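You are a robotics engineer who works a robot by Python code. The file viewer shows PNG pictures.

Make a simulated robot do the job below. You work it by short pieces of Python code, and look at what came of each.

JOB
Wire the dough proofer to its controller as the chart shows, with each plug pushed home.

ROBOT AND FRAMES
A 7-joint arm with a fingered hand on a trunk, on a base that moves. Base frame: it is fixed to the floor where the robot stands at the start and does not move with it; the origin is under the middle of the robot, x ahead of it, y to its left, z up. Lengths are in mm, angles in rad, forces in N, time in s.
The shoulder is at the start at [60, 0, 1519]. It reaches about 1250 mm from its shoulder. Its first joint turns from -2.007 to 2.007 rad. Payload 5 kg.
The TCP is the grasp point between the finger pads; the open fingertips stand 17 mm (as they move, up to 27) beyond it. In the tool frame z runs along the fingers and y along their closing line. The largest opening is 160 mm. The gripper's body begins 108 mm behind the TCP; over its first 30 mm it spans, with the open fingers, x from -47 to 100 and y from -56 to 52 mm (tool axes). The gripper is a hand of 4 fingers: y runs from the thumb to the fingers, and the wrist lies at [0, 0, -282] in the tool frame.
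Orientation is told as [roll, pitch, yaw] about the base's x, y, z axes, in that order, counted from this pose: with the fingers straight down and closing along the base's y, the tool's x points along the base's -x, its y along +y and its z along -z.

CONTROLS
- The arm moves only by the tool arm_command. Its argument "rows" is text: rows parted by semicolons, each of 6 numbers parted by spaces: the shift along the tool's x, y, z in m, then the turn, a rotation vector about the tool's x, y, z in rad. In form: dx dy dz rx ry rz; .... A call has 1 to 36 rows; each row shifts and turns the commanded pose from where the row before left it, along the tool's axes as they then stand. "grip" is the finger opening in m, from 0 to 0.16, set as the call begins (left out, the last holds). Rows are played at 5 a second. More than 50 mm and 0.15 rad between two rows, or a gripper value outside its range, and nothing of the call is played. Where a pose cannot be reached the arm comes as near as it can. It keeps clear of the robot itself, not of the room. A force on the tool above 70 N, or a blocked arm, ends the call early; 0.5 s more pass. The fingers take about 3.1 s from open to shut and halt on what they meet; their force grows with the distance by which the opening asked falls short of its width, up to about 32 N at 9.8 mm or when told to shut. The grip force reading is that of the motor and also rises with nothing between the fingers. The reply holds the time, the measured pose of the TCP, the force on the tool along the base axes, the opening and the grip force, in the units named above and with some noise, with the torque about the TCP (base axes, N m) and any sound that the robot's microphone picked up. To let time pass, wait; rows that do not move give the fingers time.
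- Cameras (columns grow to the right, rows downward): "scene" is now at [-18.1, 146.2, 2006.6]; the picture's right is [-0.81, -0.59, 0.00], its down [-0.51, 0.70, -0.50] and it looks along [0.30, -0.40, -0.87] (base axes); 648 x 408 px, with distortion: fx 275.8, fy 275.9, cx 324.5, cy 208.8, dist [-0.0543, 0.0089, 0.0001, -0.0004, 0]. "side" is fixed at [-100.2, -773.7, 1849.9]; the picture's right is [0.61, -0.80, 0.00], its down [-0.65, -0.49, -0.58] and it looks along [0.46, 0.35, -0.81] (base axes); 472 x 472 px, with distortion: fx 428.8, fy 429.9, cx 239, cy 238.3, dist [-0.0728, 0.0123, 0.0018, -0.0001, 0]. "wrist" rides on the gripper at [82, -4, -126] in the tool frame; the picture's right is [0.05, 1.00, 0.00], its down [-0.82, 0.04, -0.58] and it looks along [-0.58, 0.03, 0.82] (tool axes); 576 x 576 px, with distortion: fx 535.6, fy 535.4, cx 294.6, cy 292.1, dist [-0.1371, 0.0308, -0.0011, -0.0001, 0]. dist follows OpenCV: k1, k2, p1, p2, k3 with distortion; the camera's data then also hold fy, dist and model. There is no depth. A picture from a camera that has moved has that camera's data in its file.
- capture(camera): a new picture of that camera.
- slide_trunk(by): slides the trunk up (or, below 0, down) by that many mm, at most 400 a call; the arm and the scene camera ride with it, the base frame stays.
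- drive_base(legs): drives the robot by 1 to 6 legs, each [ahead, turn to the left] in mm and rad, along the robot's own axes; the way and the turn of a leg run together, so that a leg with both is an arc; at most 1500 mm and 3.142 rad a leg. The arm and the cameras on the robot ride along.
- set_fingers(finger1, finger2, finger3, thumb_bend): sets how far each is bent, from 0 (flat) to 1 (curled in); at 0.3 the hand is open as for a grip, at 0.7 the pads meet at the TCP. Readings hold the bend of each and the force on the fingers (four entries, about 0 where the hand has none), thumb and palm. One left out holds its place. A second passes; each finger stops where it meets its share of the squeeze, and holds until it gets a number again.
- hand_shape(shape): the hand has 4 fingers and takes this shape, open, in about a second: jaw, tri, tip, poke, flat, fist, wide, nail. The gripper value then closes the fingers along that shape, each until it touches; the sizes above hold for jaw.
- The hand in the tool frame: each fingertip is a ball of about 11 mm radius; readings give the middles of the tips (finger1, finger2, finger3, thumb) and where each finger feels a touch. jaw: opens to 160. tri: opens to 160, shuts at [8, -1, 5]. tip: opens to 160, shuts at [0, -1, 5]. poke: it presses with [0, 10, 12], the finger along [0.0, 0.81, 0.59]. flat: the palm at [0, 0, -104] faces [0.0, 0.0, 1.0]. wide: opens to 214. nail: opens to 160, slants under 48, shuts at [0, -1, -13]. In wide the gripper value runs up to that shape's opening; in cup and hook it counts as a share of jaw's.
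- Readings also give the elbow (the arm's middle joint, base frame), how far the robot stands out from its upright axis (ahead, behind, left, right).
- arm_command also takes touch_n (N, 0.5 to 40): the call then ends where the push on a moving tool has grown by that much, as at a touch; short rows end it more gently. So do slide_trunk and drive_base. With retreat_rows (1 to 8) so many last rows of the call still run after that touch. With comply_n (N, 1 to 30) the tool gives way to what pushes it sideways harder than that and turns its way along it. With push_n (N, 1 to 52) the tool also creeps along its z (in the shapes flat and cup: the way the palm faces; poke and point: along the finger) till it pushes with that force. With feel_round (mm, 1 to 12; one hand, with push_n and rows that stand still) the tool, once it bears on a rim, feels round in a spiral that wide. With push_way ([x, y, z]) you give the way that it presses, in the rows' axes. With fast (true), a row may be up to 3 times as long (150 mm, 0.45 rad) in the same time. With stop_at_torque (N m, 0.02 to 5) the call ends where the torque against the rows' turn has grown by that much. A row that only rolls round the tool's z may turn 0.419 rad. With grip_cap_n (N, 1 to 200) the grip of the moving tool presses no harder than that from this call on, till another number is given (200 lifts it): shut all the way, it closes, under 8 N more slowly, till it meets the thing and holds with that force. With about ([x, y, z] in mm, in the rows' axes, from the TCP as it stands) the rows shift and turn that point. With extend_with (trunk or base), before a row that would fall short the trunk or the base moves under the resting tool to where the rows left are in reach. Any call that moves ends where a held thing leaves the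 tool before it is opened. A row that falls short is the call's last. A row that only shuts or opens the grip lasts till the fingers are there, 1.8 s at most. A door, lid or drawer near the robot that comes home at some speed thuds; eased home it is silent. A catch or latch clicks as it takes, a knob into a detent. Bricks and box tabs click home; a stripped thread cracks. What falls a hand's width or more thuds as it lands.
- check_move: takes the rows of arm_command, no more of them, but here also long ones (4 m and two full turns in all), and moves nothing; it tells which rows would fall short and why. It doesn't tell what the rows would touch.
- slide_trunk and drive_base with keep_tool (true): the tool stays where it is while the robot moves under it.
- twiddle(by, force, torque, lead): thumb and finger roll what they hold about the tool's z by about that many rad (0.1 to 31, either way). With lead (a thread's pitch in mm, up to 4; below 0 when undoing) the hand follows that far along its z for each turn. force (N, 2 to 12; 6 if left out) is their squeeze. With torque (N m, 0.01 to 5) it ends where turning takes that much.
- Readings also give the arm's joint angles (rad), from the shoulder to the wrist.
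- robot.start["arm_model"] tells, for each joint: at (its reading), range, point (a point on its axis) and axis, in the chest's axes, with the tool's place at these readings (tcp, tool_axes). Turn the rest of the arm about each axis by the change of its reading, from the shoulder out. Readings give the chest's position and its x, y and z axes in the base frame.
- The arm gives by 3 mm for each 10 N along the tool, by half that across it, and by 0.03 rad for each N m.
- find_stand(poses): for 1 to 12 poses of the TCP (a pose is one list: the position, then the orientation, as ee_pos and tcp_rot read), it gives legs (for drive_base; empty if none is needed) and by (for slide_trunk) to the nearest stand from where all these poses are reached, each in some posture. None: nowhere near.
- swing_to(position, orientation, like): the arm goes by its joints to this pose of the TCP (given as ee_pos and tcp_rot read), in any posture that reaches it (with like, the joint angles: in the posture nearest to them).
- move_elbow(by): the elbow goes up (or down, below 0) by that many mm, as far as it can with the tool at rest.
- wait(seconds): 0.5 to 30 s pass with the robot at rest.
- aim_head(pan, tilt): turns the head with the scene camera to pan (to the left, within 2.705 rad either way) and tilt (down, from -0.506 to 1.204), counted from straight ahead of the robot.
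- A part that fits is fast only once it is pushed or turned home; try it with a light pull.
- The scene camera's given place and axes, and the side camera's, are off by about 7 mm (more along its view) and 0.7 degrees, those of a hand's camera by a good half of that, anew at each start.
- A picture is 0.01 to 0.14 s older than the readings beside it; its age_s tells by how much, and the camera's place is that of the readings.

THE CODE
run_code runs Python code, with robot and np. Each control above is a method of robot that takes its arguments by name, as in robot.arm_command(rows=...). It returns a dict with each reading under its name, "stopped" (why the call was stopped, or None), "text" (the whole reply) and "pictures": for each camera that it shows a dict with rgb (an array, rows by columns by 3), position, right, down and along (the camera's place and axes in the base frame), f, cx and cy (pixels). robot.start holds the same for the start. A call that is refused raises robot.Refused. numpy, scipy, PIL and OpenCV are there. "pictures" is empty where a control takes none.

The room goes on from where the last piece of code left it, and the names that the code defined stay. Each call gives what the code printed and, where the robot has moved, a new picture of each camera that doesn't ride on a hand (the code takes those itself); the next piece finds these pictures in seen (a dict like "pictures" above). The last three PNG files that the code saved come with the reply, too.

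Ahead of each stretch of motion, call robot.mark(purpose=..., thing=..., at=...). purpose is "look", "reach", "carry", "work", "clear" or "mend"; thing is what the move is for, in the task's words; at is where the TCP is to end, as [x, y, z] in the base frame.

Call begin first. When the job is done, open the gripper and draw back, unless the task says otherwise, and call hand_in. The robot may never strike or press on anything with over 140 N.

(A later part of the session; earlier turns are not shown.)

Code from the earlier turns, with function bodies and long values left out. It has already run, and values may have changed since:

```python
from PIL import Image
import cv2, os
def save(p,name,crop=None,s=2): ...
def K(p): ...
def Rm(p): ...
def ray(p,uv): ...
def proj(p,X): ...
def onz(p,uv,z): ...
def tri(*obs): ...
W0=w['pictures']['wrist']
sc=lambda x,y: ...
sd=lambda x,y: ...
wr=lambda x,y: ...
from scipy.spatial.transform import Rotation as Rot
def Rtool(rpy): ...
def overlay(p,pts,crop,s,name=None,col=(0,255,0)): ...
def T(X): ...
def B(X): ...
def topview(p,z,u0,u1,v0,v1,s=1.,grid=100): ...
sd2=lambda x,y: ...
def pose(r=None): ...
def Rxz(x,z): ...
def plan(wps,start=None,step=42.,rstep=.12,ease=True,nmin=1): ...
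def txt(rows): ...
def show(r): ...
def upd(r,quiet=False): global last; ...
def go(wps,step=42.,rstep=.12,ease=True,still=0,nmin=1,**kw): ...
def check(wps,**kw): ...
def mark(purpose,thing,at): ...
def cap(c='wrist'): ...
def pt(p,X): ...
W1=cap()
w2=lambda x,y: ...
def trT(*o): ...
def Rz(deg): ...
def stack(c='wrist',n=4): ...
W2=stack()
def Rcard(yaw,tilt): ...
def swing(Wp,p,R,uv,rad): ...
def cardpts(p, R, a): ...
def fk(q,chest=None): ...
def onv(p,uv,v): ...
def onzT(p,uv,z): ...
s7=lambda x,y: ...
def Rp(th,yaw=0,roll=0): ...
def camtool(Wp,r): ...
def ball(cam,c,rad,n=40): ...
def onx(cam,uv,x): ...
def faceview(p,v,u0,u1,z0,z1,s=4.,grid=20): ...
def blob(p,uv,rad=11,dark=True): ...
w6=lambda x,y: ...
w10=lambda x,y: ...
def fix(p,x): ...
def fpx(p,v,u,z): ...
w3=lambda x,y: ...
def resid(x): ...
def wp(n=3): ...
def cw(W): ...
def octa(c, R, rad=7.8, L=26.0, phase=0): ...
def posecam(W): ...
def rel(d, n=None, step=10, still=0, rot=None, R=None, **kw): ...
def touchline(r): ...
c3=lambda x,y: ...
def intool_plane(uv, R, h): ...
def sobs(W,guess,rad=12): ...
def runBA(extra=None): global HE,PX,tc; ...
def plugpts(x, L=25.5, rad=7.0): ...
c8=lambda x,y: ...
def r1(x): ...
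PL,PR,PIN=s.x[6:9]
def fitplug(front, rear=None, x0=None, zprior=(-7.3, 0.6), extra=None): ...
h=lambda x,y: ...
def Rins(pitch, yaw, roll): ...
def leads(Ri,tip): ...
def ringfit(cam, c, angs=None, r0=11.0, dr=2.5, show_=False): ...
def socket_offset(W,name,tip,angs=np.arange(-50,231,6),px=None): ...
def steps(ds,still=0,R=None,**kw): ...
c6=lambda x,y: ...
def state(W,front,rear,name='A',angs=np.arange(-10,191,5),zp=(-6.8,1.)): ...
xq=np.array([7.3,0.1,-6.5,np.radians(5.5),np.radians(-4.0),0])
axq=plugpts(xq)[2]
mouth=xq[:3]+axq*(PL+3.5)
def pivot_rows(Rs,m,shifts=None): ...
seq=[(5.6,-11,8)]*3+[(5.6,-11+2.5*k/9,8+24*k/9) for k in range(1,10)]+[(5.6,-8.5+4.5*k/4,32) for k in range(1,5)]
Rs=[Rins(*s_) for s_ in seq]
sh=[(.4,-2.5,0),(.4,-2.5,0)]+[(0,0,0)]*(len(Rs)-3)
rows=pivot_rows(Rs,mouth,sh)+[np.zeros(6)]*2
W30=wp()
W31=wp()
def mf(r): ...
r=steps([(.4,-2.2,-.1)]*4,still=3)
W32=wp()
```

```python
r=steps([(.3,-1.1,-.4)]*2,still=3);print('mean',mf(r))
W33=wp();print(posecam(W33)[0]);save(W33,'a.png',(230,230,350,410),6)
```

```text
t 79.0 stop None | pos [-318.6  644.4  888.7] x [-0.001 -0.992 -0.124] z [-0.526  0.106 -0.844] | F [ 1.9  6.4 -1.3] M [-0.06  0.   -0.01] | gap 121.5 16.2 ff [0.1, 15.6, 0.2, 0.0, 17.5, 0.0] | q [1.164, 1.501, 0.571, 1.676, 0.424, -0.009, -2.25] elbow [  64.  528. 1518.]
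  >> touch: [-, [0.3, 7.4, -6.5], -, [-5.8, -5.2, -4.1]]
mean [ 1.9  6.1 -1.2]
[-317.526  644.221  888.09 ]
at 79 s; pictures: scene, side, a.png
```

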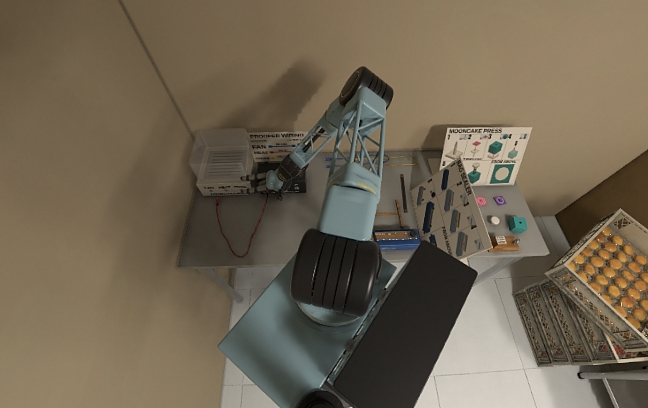

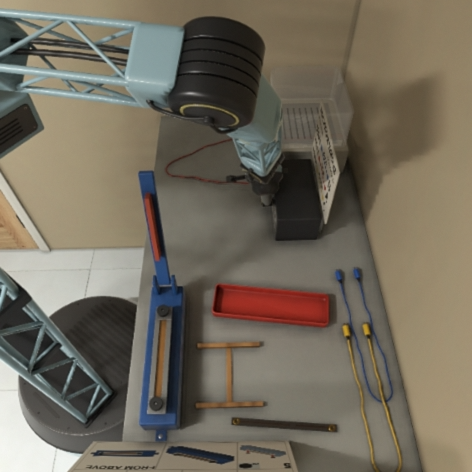

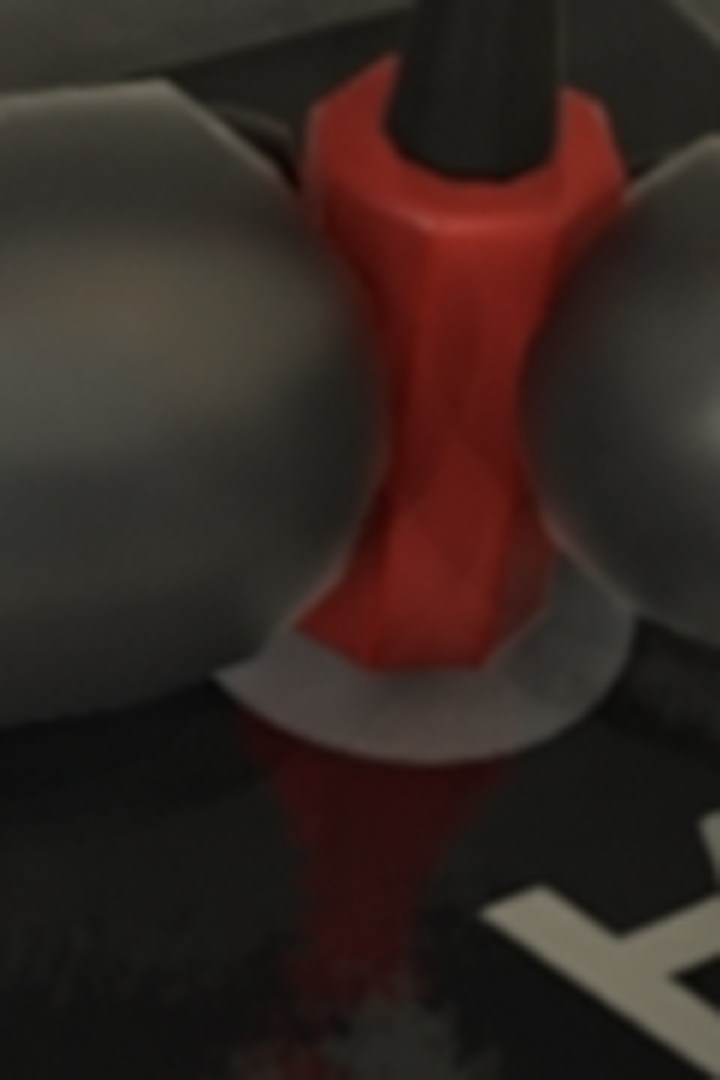

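```python
p,R=pose()
mark('clear','red plug in socket A',p-30*R[:,2]+[0,-25,0])
r=steps([(.4,2.2,-.2)])
r=steps([(0,0,0)],grip=0.022,grip_cap_n=5,still=2);print(r['fingertips'])
p,R=pose()
r=go([(p-22*R[:,2]+[0,-4,0],R),(p-40*R[:,2]+[0,-28,0],R)],step=16,ease=False)
W34=wp();print(posecam(W34)[0]);save(W34,'a.png',None,2)
S=stack('scene',4);D=stack('side',4)
a=topview(S,855,-760,-200,280,700,1.6);b=topview(D,855,-760,-200,280,700,1.6)
Image.fromarray(np.hstack([a,b])).save('b.png')
```

```text
t 79.4 stop None | pos [-318.5  644.4  888.6] x [ 0.003 -0.992 -0.123] z [-0.528  0.102 -0.843] | F [ 0.2  1.7 -1.9] M [-0.06 -0.01 -0.01] | gap 121.4 16.8 ff [0.0, 15.8, 0.2, 0.2, 17.0, 0.1] | q [1.164, 1.501, 0.569, 1.672, 0.422, -0.003, -2.25] elbow [  64.  524. 1515.]
  >> touch: [-, [0.5, 7.9, -7.0], -, [-4.3, -4.8, -4.8]]
t 81.2 stop None | pos [-318.4  644.1  888.2] x [ 0.002 -0.992 -0.124] z [-0.525  0.104 -0.844] | F [-0.3  0.5 -0.1] M [0.04 0.02 0.01] | gap 23.3 0.1 ff [0.0, 0.0, 0.0, 0.0, 0.0, 0.0] | q [1.164, 1.501, 0.569, 1.674, 0.421, -0.005, -2.25] elbow [  65.  527. 1516.]
[[29.2, 120.1, -9.7], [-0.8, 21.9, -12.6], [-29.6, 124.9, -14.4], [0.0, -23.6, -13.6]]
t 82.4 stop None | pos [-297.2  610.9  921.9] x [ 0.002 -0.992 -0.126] z [-0.525  0.106 -0.844] | F [-1.  -0.7  0. ] M [0.01 0.01 0.04] | gap 23.3 0.1 ff [0.0, 0.0, 0.0, 0.1, 0.0, 0.0] | q [1.241, 1.445, 0.595, 1.819, 0.387, -0.066, -2.246] elbow [ 100.  514. 1545.]
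[-297.169  611.533  921.295]
at 82 s; pictures: scene, side, a.png, b.png
```

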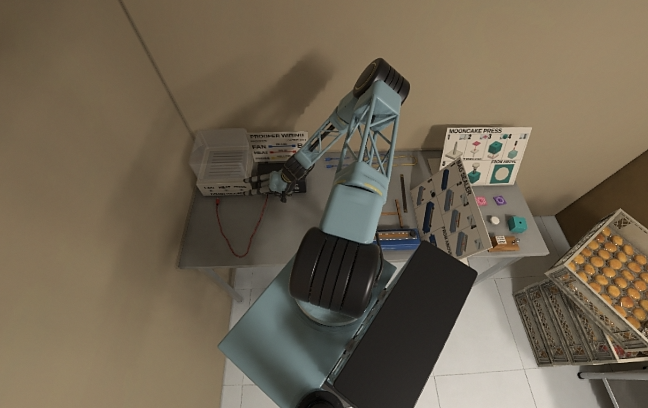

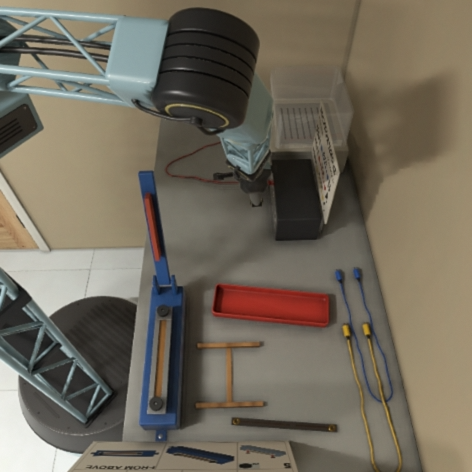

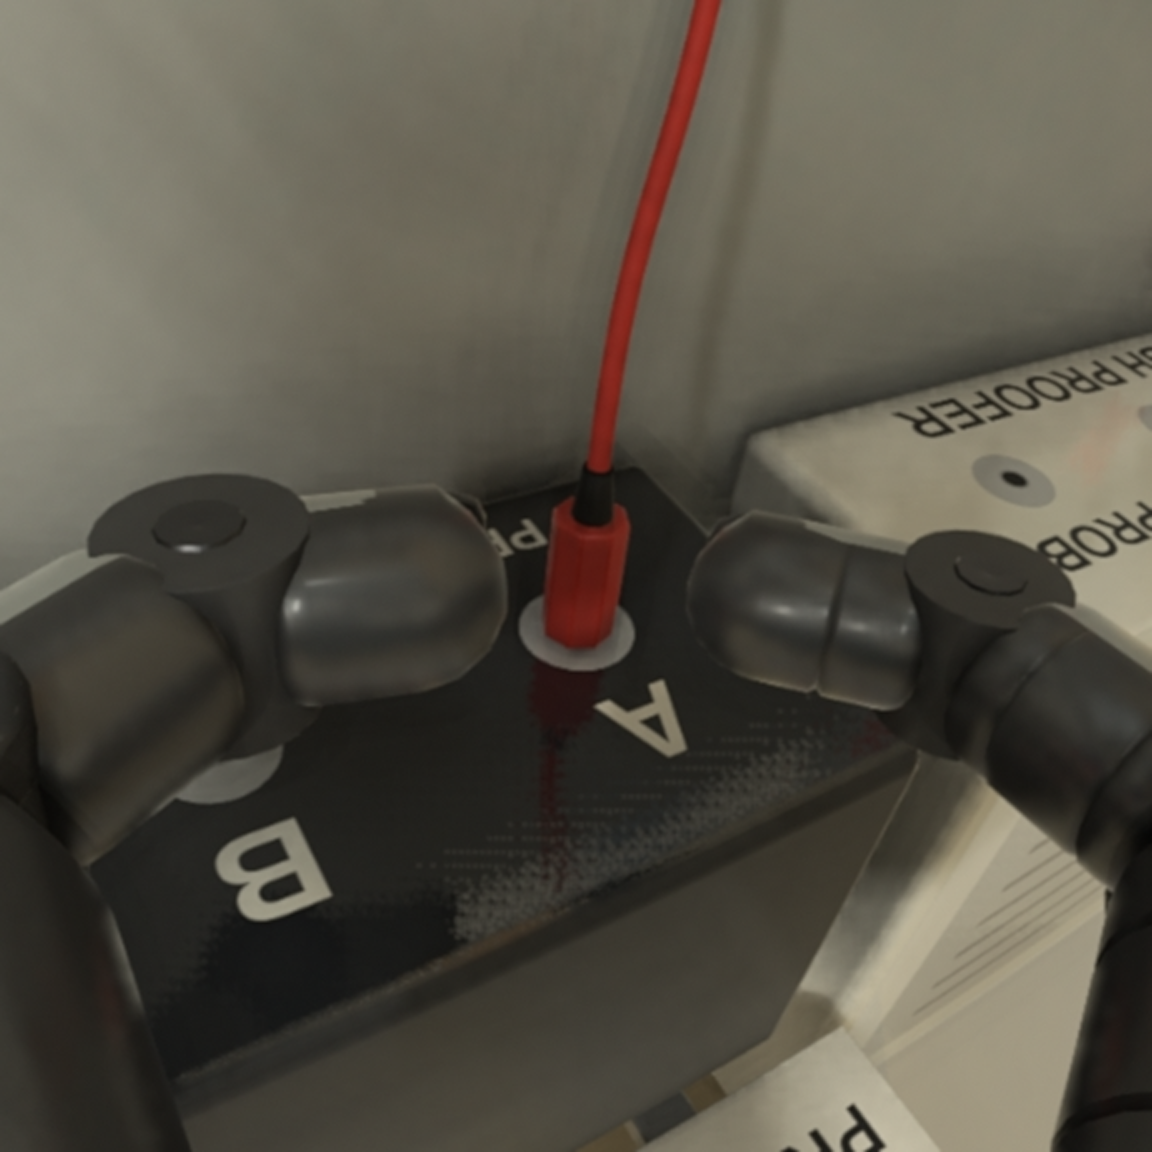

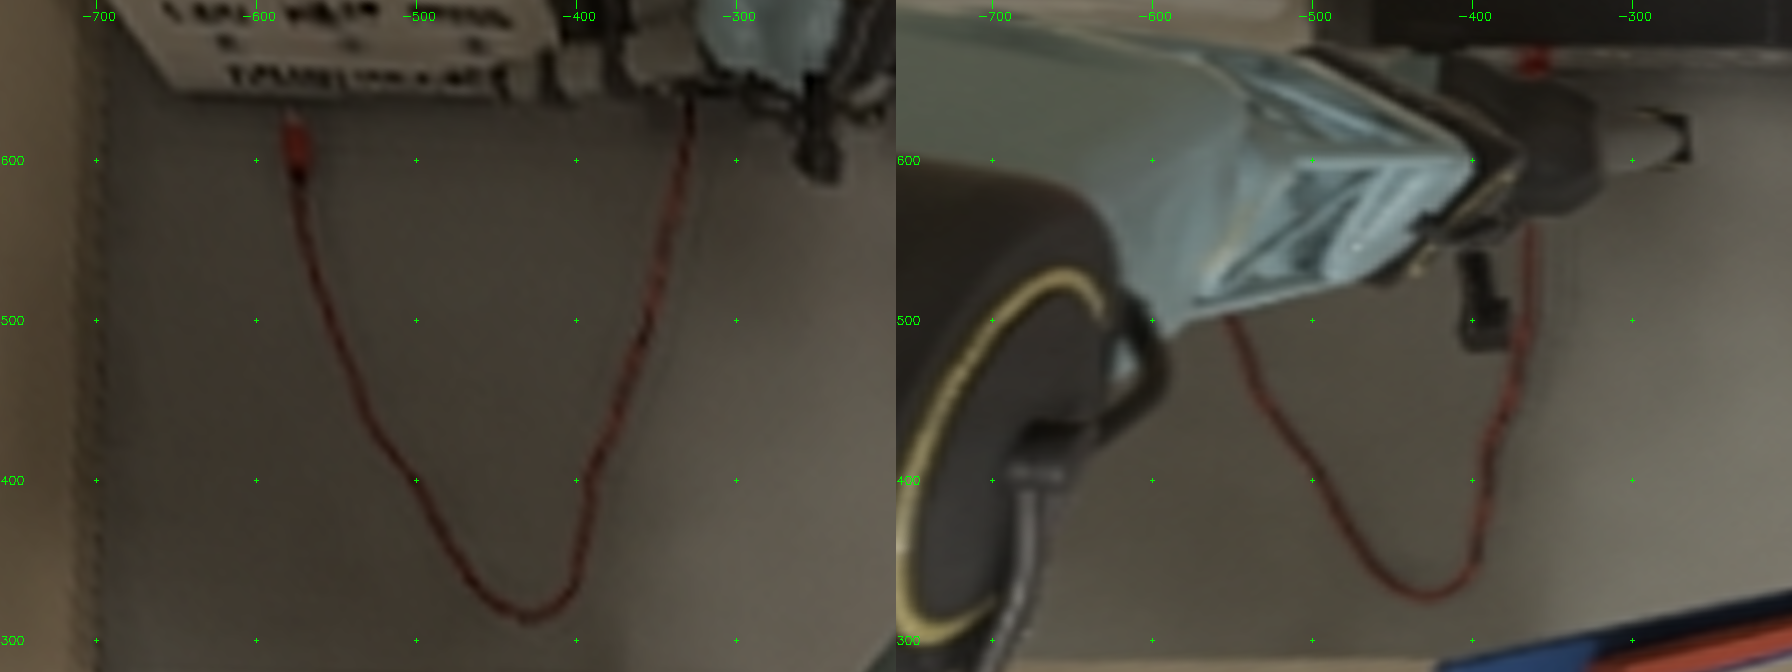

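```python
print('wall',onzT(cw(W0),wr(520,52),0),onzT(cw(W1),w2(900,180),0),onzT(cw(W2),w2(838,235),0))
mark('reach','red lead, second plug',(-565,609,850))
wps=[((-420,592,930),Rp(9,3,15)),((-535,598,900),Rp(10,6,3)),((-556,606,876),Rp(10,7,1))]
check(wps)
r=go(wps,step=36,still=1);print(r['fingertips'])
W35=wp();print(posecam(W35)[0]);save(W35,'a.png',None,2)
```

```text
wall [-709.628  256.354    0.   ] [-704.75  -148.792    0.   ] [-726.647 -520.428    0.   ]
9 every row is in reach
fingertips at the last pose, as now bent (base frame): [[874.0, -15.0, 885.0], [827.0, -106.0, 890.0], [920.0, -53.0, 901.0], [795.0, -139.0, 891.0]]
t 85.8 stop None | pos [-559.3  603.8  878.3] x [ 0.118 -0.978 -0.169] z [-0.045  0.165 -0.985] | F [-0.3 -0.  -0.3] M [ 0.03 -0.03  0.  ] | gap 23.7 0.0 ff [0.1, 0.1, 0.0, 0.0, 0.0, 0.0] | q [-0.105, 1.44, -0.358, 1.339, 0.817, 0.337, -1.492] elbow [-460.  324. 1544.]
[[29.2, 120.1, -9.7], [-0.8, 21.9, -12.6], [-29.6, 124.9, -14.4], [0.0, -23.6, -13.6]]
[-558.112  604.258  877.149]
at 86 s; pictures: scene, side, a.png
```

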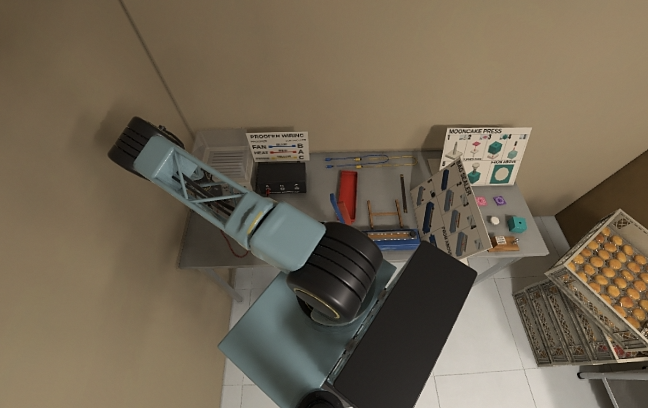

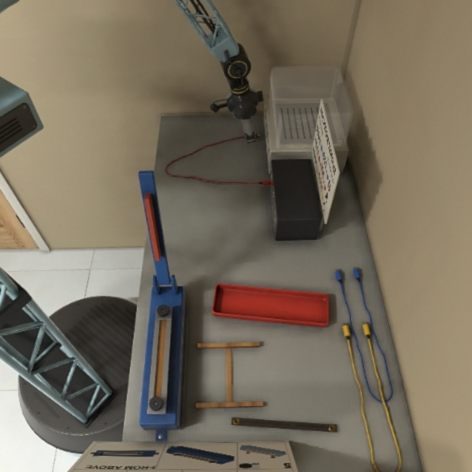

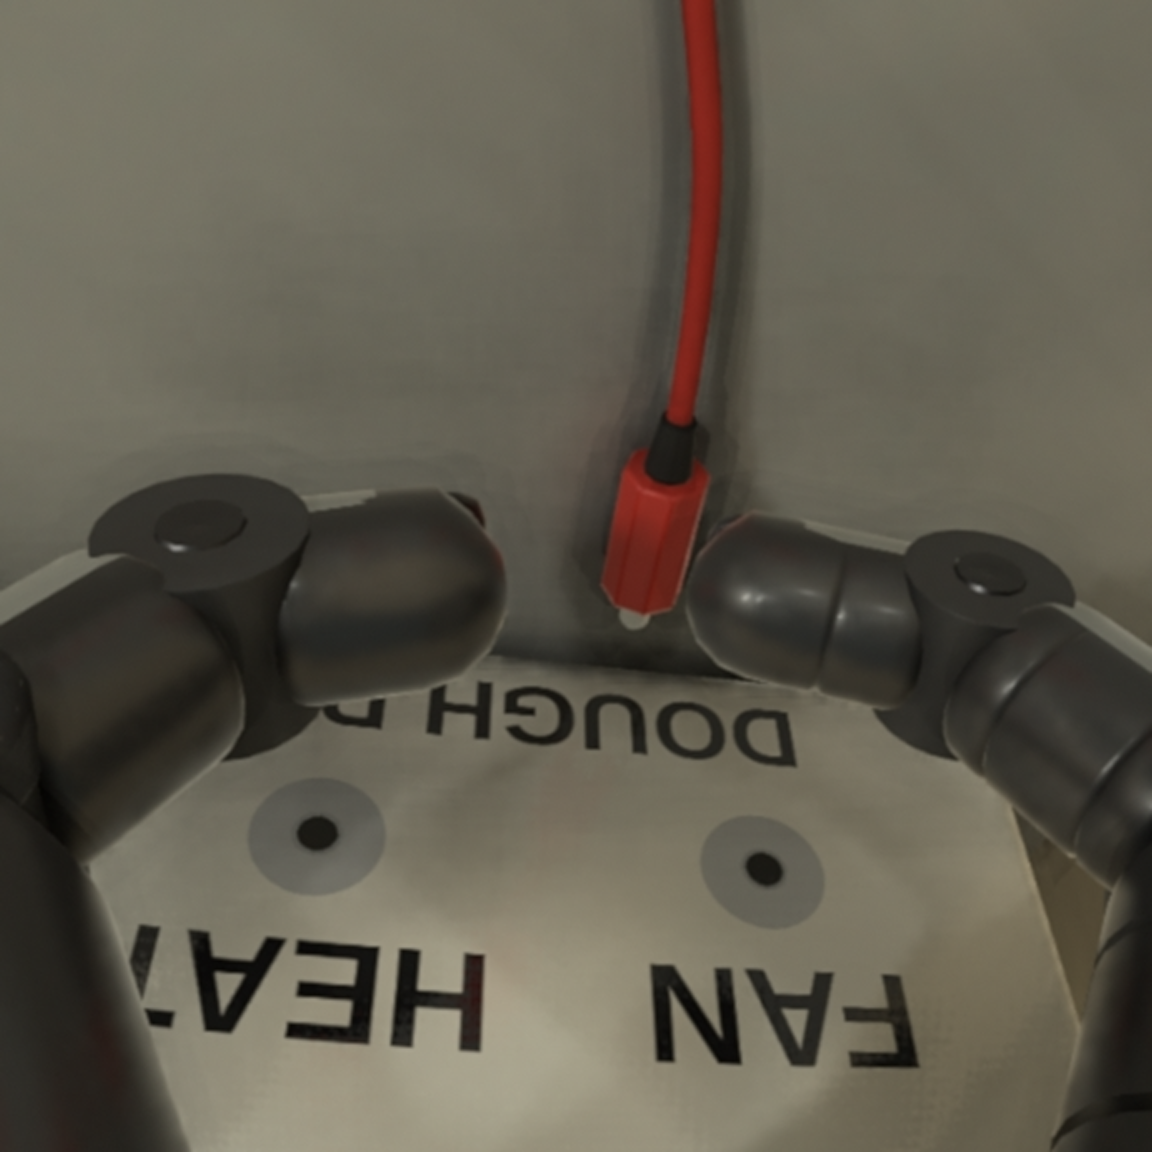

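```python
def plug_on_table(W,rear,tiptop,relief=None,name='a.png',f=w2):
    C=cw(W);a=onzT(C,f(*rear),857);b=onzT(C,f(*tiptop),859.4);d=b-a
    if relief is not None: d=b-onzT(C,f(*relief),857)
    hd=np.degrees(np.arctan2(-d[0],d[1]))
    print('rear',a,'tip',b,'len',np.linalg.norm(b-a).round(1),'heading',hd.round(1))
    uv=pt(C,a+[0,0,0]).astype(int);x0=int(np.clip(uv[0]-70,0,436));y0=int(np.clip(uv[1]-45,0,436))
    overlay(C,B(octa(a,Rz(hd),7.05,25.5)),(x0,y0,x0+140,y0+140),6,name)
    return a,hd
a,hd=plug_on_table(W35,(667,473),(632,628),(681,419))
C=cw(W35)
print(ringfit(C,onv(C,w2(763,869),658.8)),ringfit(C,onv(C,w2(317,833),658.8)),'left edge',onv(C,w2(1012,810),660),onv(C,w2(1078,1020),660))
```

```text
rear [-570.655  606.231  857.   ] tip [-572.082  639.253  859.4  ] len 33.1 heading 2.3
(array([-597.452,  658.8  ,  893.928]), np.float64(10.967763678939308), 0.031653513311376) (array([-522.963,  658.8  ,  894.018]), np.float64(10.911251372946763), 0.01914922403638286) left edge [-650.724  660.     876.839] [-650.718  660.     918.987]
at 86 s; pictures: a.png
```

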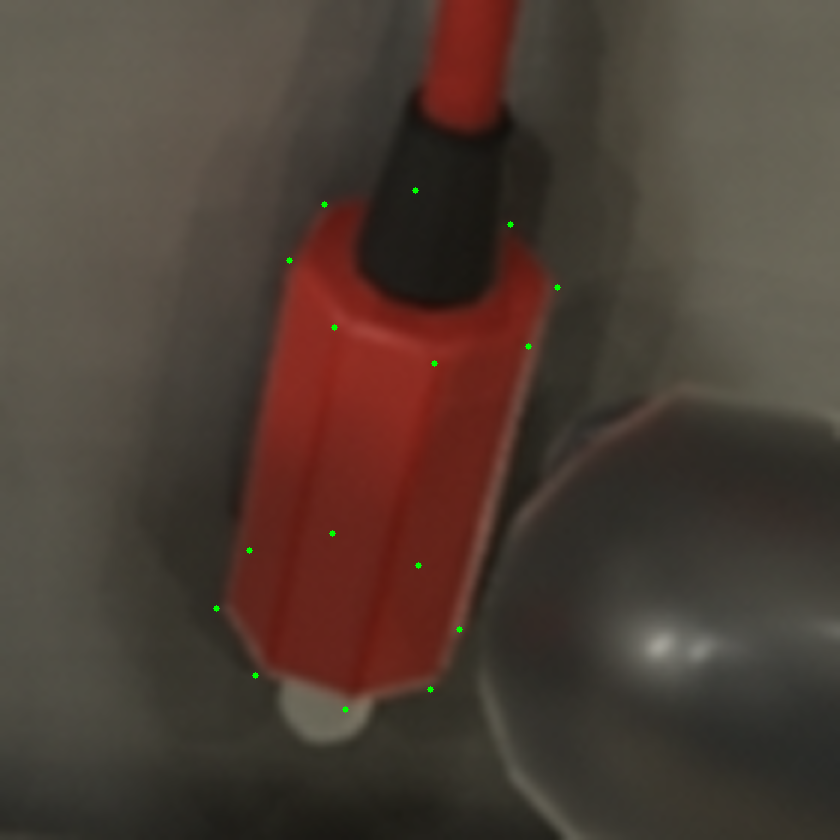

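```python
r=steps([(-6,4.5,-4),(-4,3,-5),(-.5,.3,-5),(0,0,-5),(0,0,-4)]+[(0,0,-1.5)]*5,touch_n=4);print(r['fingertips'])
W36=wp();print(posecam(W36)[0]);save(W36,'a.png',(120,150,520,480),3)
```

```text
t 88.8 stop stopped in row 10: the force on the tool changed by as much as was asked; the commanded pose now lies on the row's line, as far along as the tool got | pos [-568.3  613.4  849.9] x [ 0.118 -0.978 -0.169] z [-0.045  0.165 -0.985] | F [-0.2  0.3  2.1] M [-0.02 -0.05  0.04] | gap 22.9 0.0 ff [0.1, 0.0, 0.0, 0.1, 1.9, 0.0] | q [-0.103, 1.513, -0.375, 1.239, 0.803, 0.365, -1.445] elbow [-458.  322. 1510.]
  >> touch: [-, -, -, [8.3, -15.2, -2.3]]
[[28.9, 123.9, -13.6], [-0.8, 21.9, -12.6], [-30.4, 122.7, -13.4], [0.0, -23.6, -13.6]]
[-567.847  613.172  849.702]
at 89 s; pictures: scene, side, a.png
```

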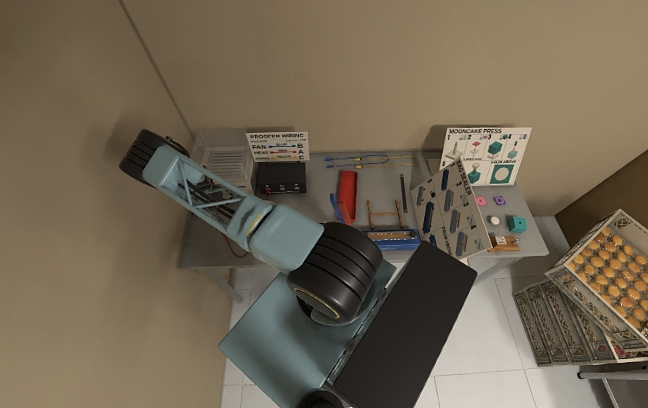

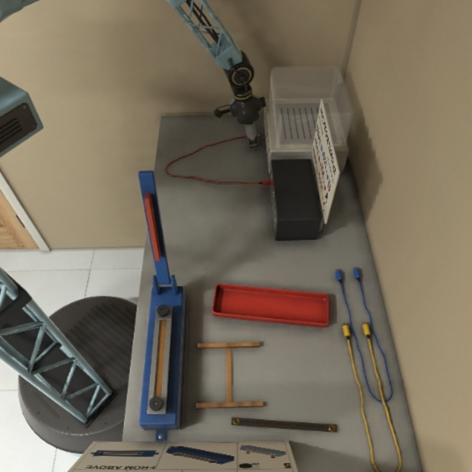

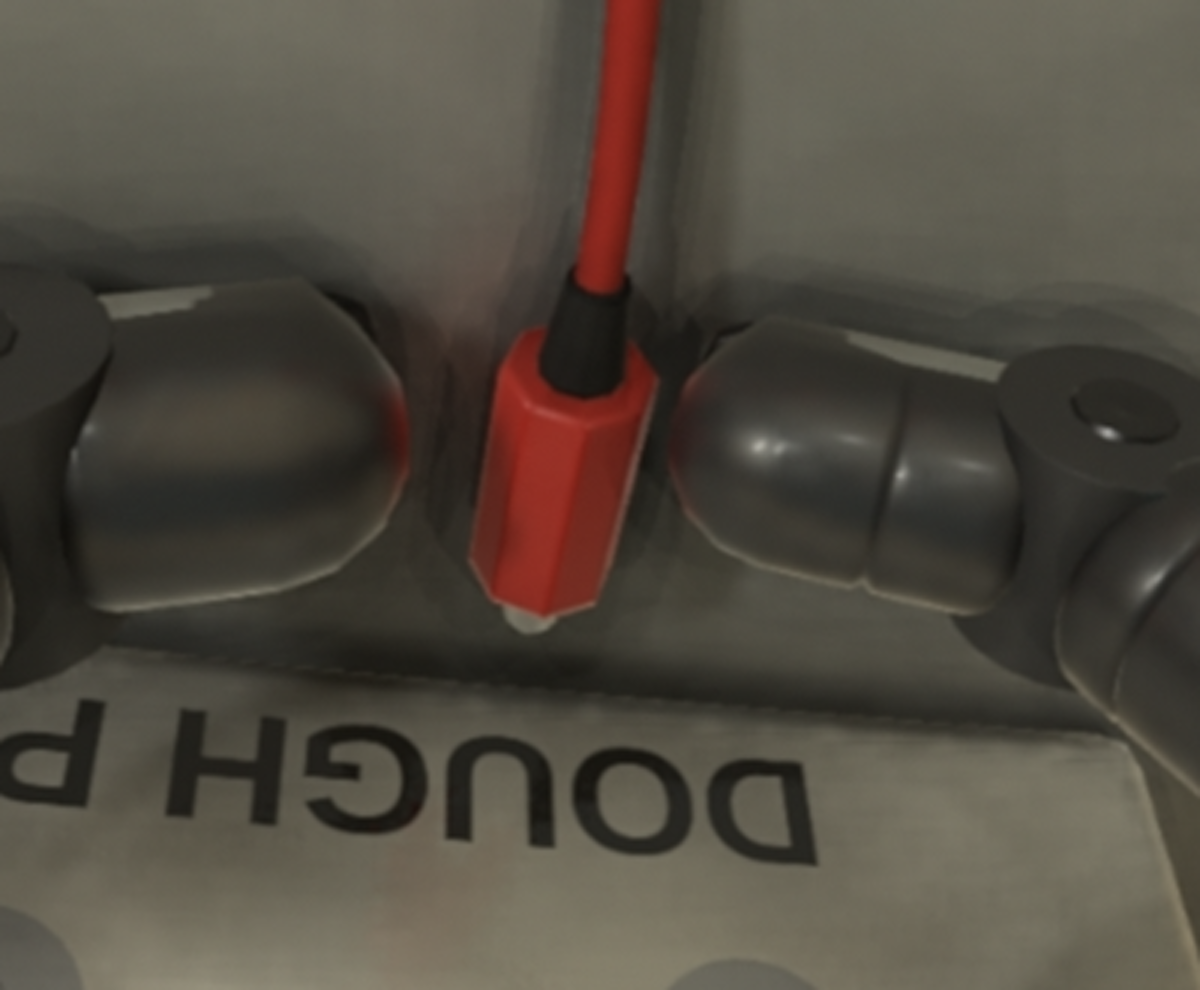

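```python
r=upd(robot.arm_command(rows=txt(np.zeros((5,6))),grip=0.0,grip_cap_n=6,push_n=5));print(r['fingertips'])
W37=wp(1)
mark('carry','red lead, second plug to socket HEAT',(-526,640,889))
r=steps([(0,-1,6),(2,-2,8),(6,-3,9),(8,-2,8),(8,-1,6)],grip_cap_n=32,still=1);print(r['fingertips'])
W38=wp();print(posecam(W38)[0]);save(W37,'a.png',(230,230,350,410),6);save(W38,'b.png',(230,230,350,410),6)
Image.fromarray(np.hstack([np.array(Image.open('a.png')),np.array(Image.open('b.png'))])).save('a.png');os.remove('b.png')
```

```text
t 91.5 stop None | pos [-570.7  611.5  850.8] x [ 0.117 -0.979 -0.167] z [-0.067  0.16  -0.985] | F [-1.9 -0.3  5.5] M [-0.18  0.72  0.02] | gap 7.5 6.3 ff [4.7, 4.7, 1.6, 0.0, 5.0, 0.0] | q [-0.086, 1.504, -0.347, 1.244, 0.808, 0.349, -1.47] elbow [-455.  328. 1514.]
  >> touch: [[31.9, 117.1, 0.2], [0.3, 5.4, -8.5], [-29.2, 103.3, 10.3], [0.6, -8.2, -10.7]]
[[30.0, 117.3, -7.4], [-0.6, 13.3, -12.2], [-30.0, 102.5, -0.5], [-0.5, -16.4, -14.2]]
t 92.9 stop None | pos [-545.   603.9  885.5] x [ 0.121 -0.978 -0.171] z [-0.044  0.167 -0.985] | F [ 0.1 -0.3  0.1] M [-0.07  0.03 -0.01] | gap 5.5 32.1 ff [0.1, 26.3, 0.1, 0.0, 26.4, 0.0] | q [-0.082, 1.41, -0.328, 1.384, 0.789, 0.302, -1.501] elbow [-454.  330. 1558.]
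  >> touch: [-, [-2.0, 5.5, -9.1], -, [0.1, -7.0, -9.8]]
[[29.9, 98.9, 3.4], [-0.5, 12.1, -11.9], [-30.3, 93.8, 4.5], [0.7, -16.0, -15.0]]
[-543.356  603.008  885.653]
at 93 s; pictures: scene, side, a.png
```

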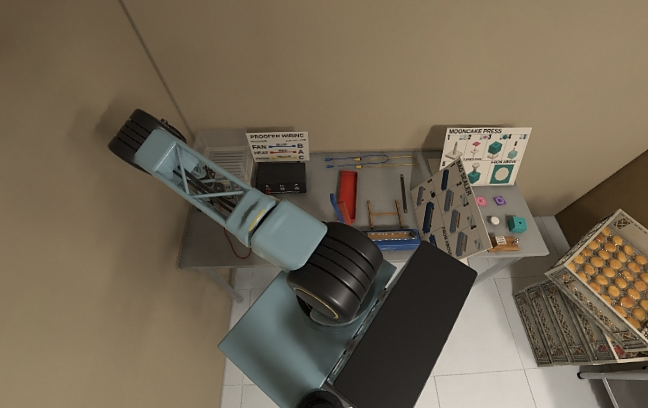

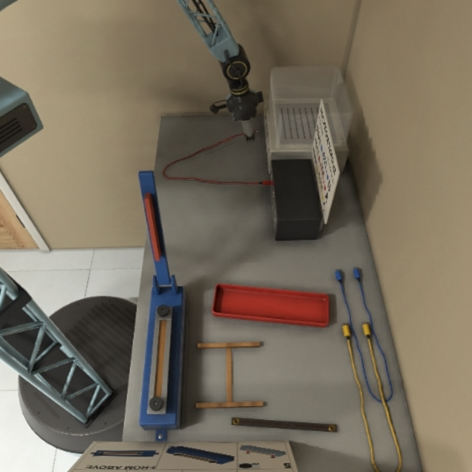

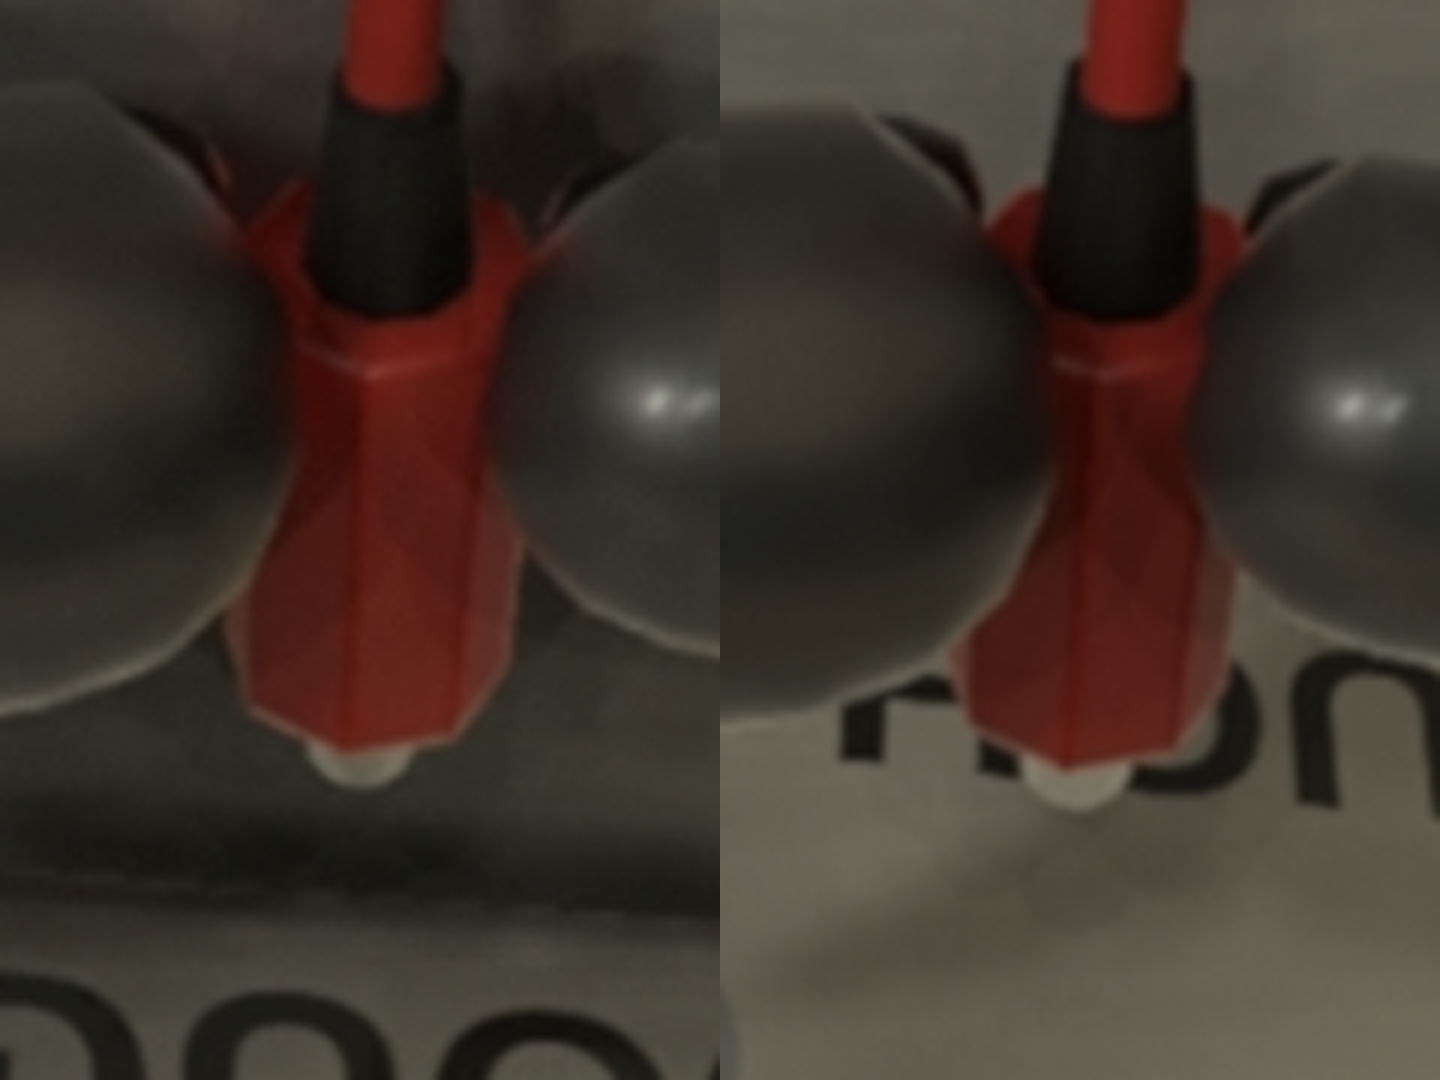

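```python
h=lambda x,y:c6(x-720,y)
x37,_=fitplug({0:c6(226,628),1:c6(250,712),2:c6(347,755),3:c6(455,735),4:c6(512,665)},{2:c6(370,383)},zprior=(-7.3,.4))
xp,axp=fitplug({0:h(948,655),1:h(972,727),2:h(1066,772),3:h(1176,750),4:h(1232,680)},{2:h(1100,383)},zprior=(-7.3,.4))
tip=xp[:3]+axp*(PL+PIN)
def leads2(Ri,tip):
    for n,P_,rad in[('f3 tip',(-30,126,-16),10.5),('f3',(-30,85,-56),10.5),('f3',(-30,60,-80),10.5),('mcp',(-30,35,-103),12),('palm',(-47,20,-112),0),('palm',(-47,-20,-112),0),('palm',(-50,0,-150),0),('thumb ip',(0,-39,-20),13.5),('thumb mcp',(0,-68,-48),15)]:
        q=Ri@(np.array(P_)-tip);print('%-9s side %5.0f  beyond face %5.1f  height %4.0f'%(n,q[0],q[1]+rad+PIN-1,q[2]))
Ri=Rins(np.degrees(xp[3]),-3,32);print(Ri@axp);leads2(Ri,tip)
```

```text
rear [ 4.194 -0.612 -7.902] pitch/yaw/roll [9.919 0.535 7.201] tip [-29.548  -0.293  -2.002] cost 1.8 sd [0.374 0.17  0.447 0.008 0.007 0.012]
rear [ 3.683 -0.408 -7.495] pitch/yaw/roll [7.483 0.085 5.866] tip [-30.281  -0.357  -3.034] cost 7.6 sd [0.363 0.17  0.431 0.008 0.007 0.013]
[-0.046  0.999  0.028]
f3 tip    side  -101  beyond face   9.6  height   77
f3        side   -45  beyond face   6.6  height   89
f3        side   -11  beyond face   4.8  height   96
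mcp       side    22  beyond face   4.6  height  103
palm      side    40  beyond face   9.0  height  105
palm      side    74  beyond face  11.1  height   84
palm      side    77  beyond face   8.1  height  126
thumb ip  side    41  beyond face  -8.9  height  -10
thumb mcp side    80  beyond face  -9.6  height   -2
at 93 s; pictures: none, as the robot has not moved
```

```python
Ri=Rins(9,-2.3,32)
r=upd(robot.set_fingers(finger1=0.0,finger3=0.0))
SK={'HEAT':np.array([-522.7,658.7,894.2]),'FAN':np.array([-597.5,658.7,894.2]),'PROBE':np.array([-447.7,658.7,894.2]),'B':np.array([-246.6,658.3,894.2]),'C':np.array([-176.6,658.3,894.2])}
PX.update(SK)
tgt=SK['HEAT']+[0,-7,0]-Ri@tip
r=go([(tgt+[-4,-10,0],Rins(9,-3,26)),(tgt,Ri)],step=15,rstep=.1,still=1);print(r['fingertips'])
W39=wp();print(posecam(W39)[0],tgt);save(W39,'a.png',(230,230,350,430),6)
d=socket_offset(W39,'HEAT',tip,np.arange(-75,195,6))
```

```text
t 93.8 stop None | pos [-545.3  604.   885.1] x [ 0.121 -0.978 -0.172] z [-0.043  0.168 -0.985] | F [0.  0.2 0.1] M [-0.04  0.    0.  ] | gap 129.1 26.5 ff [0.1, 26.3, 0.0, 0.0, 26.3, 0.0] | q [-0.084, 1.412, -0.332, 1.382, 0.789, 0.305, -1.497] elbow [-452.  328. 1558.]
  >> touch: [-, [-0.5, 4.9, -8.6], -, [0.8, -6.2, -9.6]]
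t 96.3 stop None | pos [-526.6  622.5  887.5] x [-0.051 -0.986 -0.157] z [-0.522  0.161 -0.838] | F [-0.4 -0.5  0.5] M [ 0.04 -0.    0.05] | gap 129.7 26.1 ff [0.0, 26.0, 0.1, 0.1, 26.2, 0.1] | q [0.805, 1.539, 0.593, 1.546, 0.314, -0.164, -1.836] elbow [-115.  531. 1502.]
  >> touch: [-, [-1.7, 4.3, -8.5], -, [-2.0, -6.7, -11.0]]
[[29.7, 125.8, -17.5], [-0.5, 12.1, -11.9], [-29.6, 125.7, -16.6], [0.7, -16.0, -15.0]]
[-524.703  620.111  886.47 ] [-526.054  622.276  887.183]
socket [-521.383  657.925  894.833] ring 11.062 tip [-521.325  649.512  893.567] offset [-0.059  8.413  1.266] (plane-based [-0.411  9.188  0.816] )
at 96 s; pictures: scene, side, a.png
```

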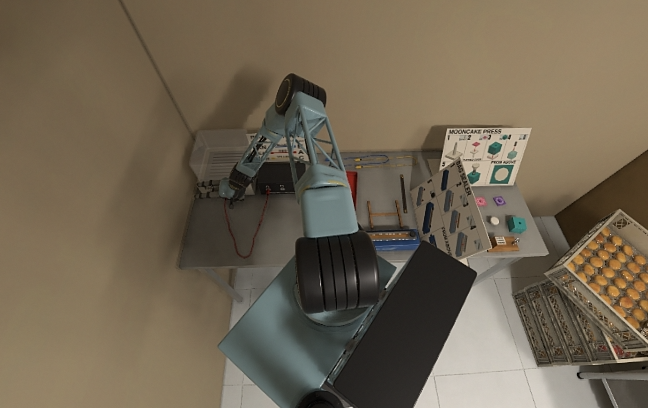

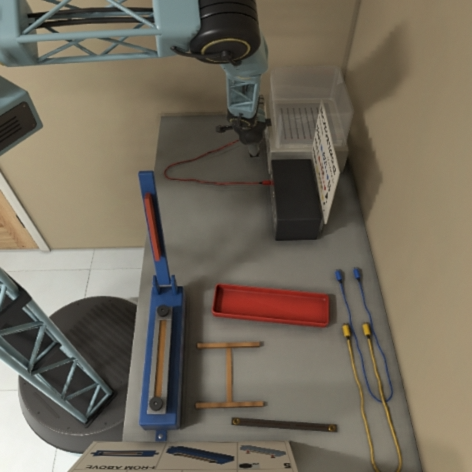

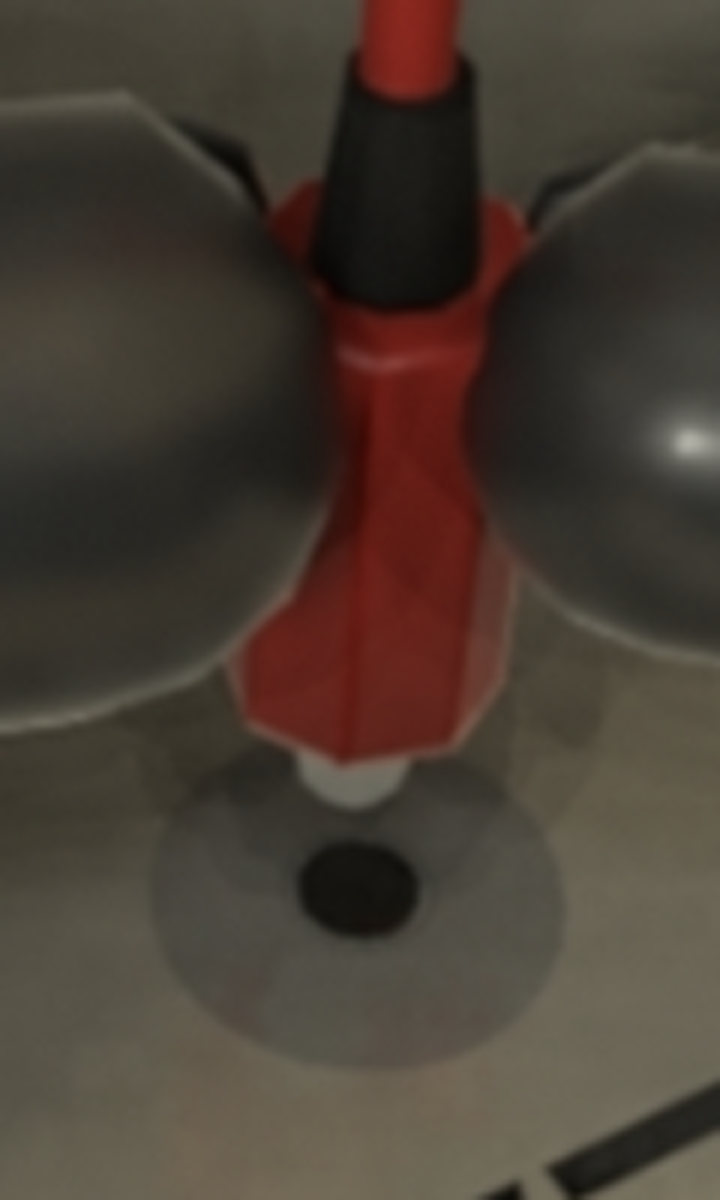

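```python
mark('work','red plug into socket HEAT',(-526,640,888))
r=steps([(-.3,2.5,.7),(0,2.5,0),(0,2,0)]+[(0,1.2,0)]*5,touch_n=3,still=2);print('mean',mf(r))
W40=wp();print(posecam(W40)[0]);save(W40,'a.png',(230,230,350,430),6)
```

```text
t 98.5 stop stopped in row 9: the force on the tool changed by as much as was asked; the commanded pose now lies on the row's line, as far along as the tool got | pos [-526.2  632.6  887.5] x [-0.051 -0.986 -0.157] z [-0.522  0.161 -0.838] | F [-1.7  1.2  1. ] M [0.04 0.   0.05] | gap 129.2 26.2 ff [0.0, 26.9, 0.0, 0.0, 25.6, 0.0] | q [0.798, 1.536, 0.585, 1.52, 0.314, -0.14, -1.829] elbow [-120.  534. 1504.]
  >> touch: [-, [-1.8, 5.4, -8.0], -, [0.7, -7.6, -10.3]]
mean None
[-525.423  633.032  886.879]
at 98 s; pictures: scene, side, a.png
```

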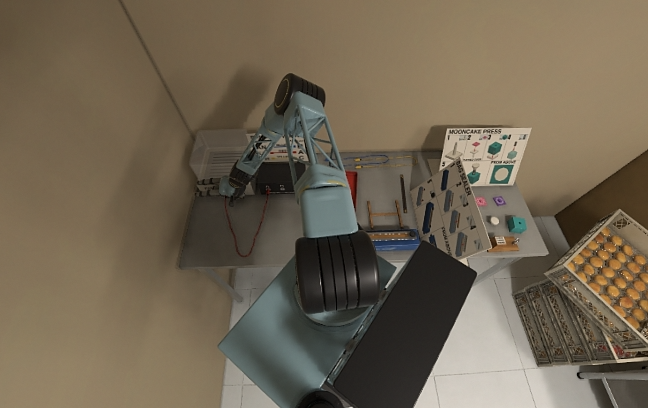

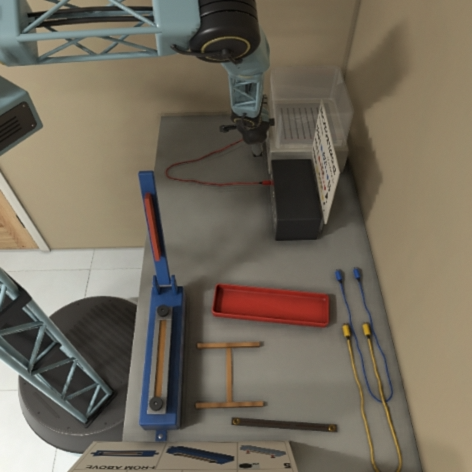

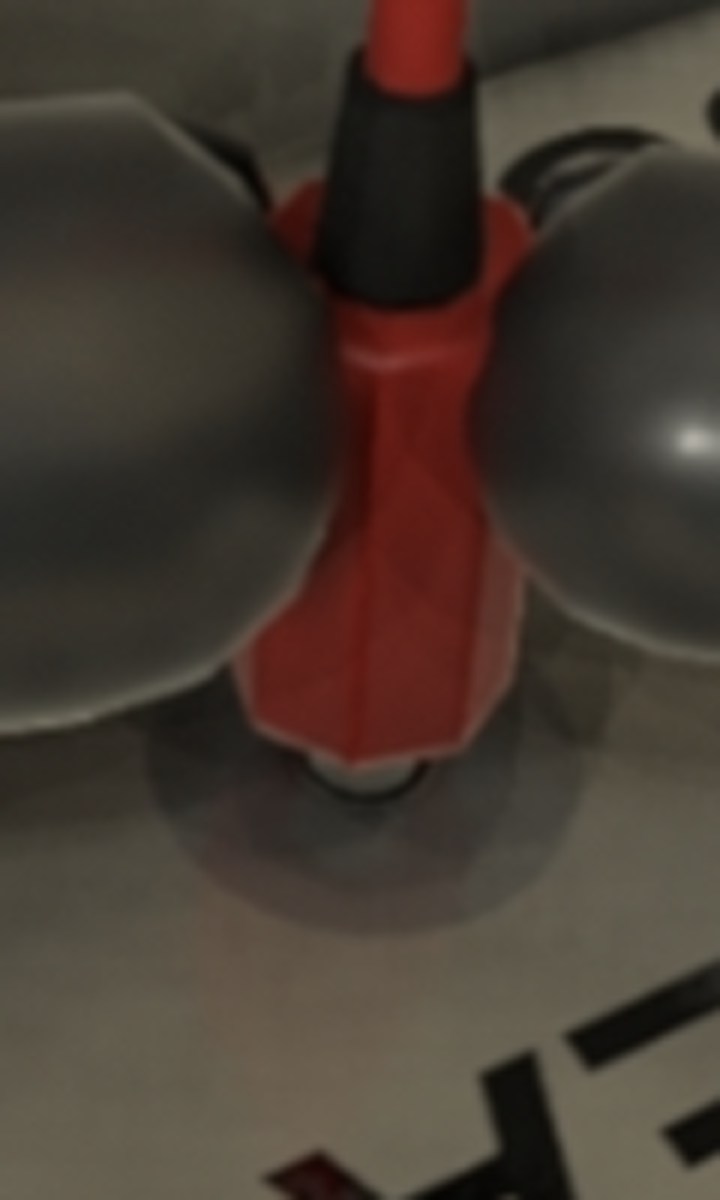

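```python
r=steps([(-.2,1.5,.5),(-.2,1.5,.5)]+[(0,1.5,0)]*8,touch_n=19,still=2);print('mean',mf(r))
W41=wp();print(posecam(W41)[0]);save(W41,'a.png',(230,230,350,430),6)
```

```text
t 101.1 stop None | pos [-527.7  639.6  887.9] x [-0.047 -0.987 -0.155] z [-0.524  0.157 -0.837] | F [  1.3 -13.4  -0.5] M [ 0.1  -0.04 -0.01] | gap 129.4 25.0 ff [0.0, 23.5, 0.9, 0.0, 25.2, 0.0] | q [0.791, 1.534, 0.574, 1.499, 0.316, -0.112, -1.822] elbow [-122.  532. 1503.]
  >> touch: [-, [0.5, 5.5, -8.9], [-39.7, 125.6, -15.2], [-1.1, -6.9, -9.6]]
  >> heard: snap
mean [  0.7 -13.9  -0.3]
[-526.425  639.888  888.042]
at 101 s; pictures: scene, side, a.png
```

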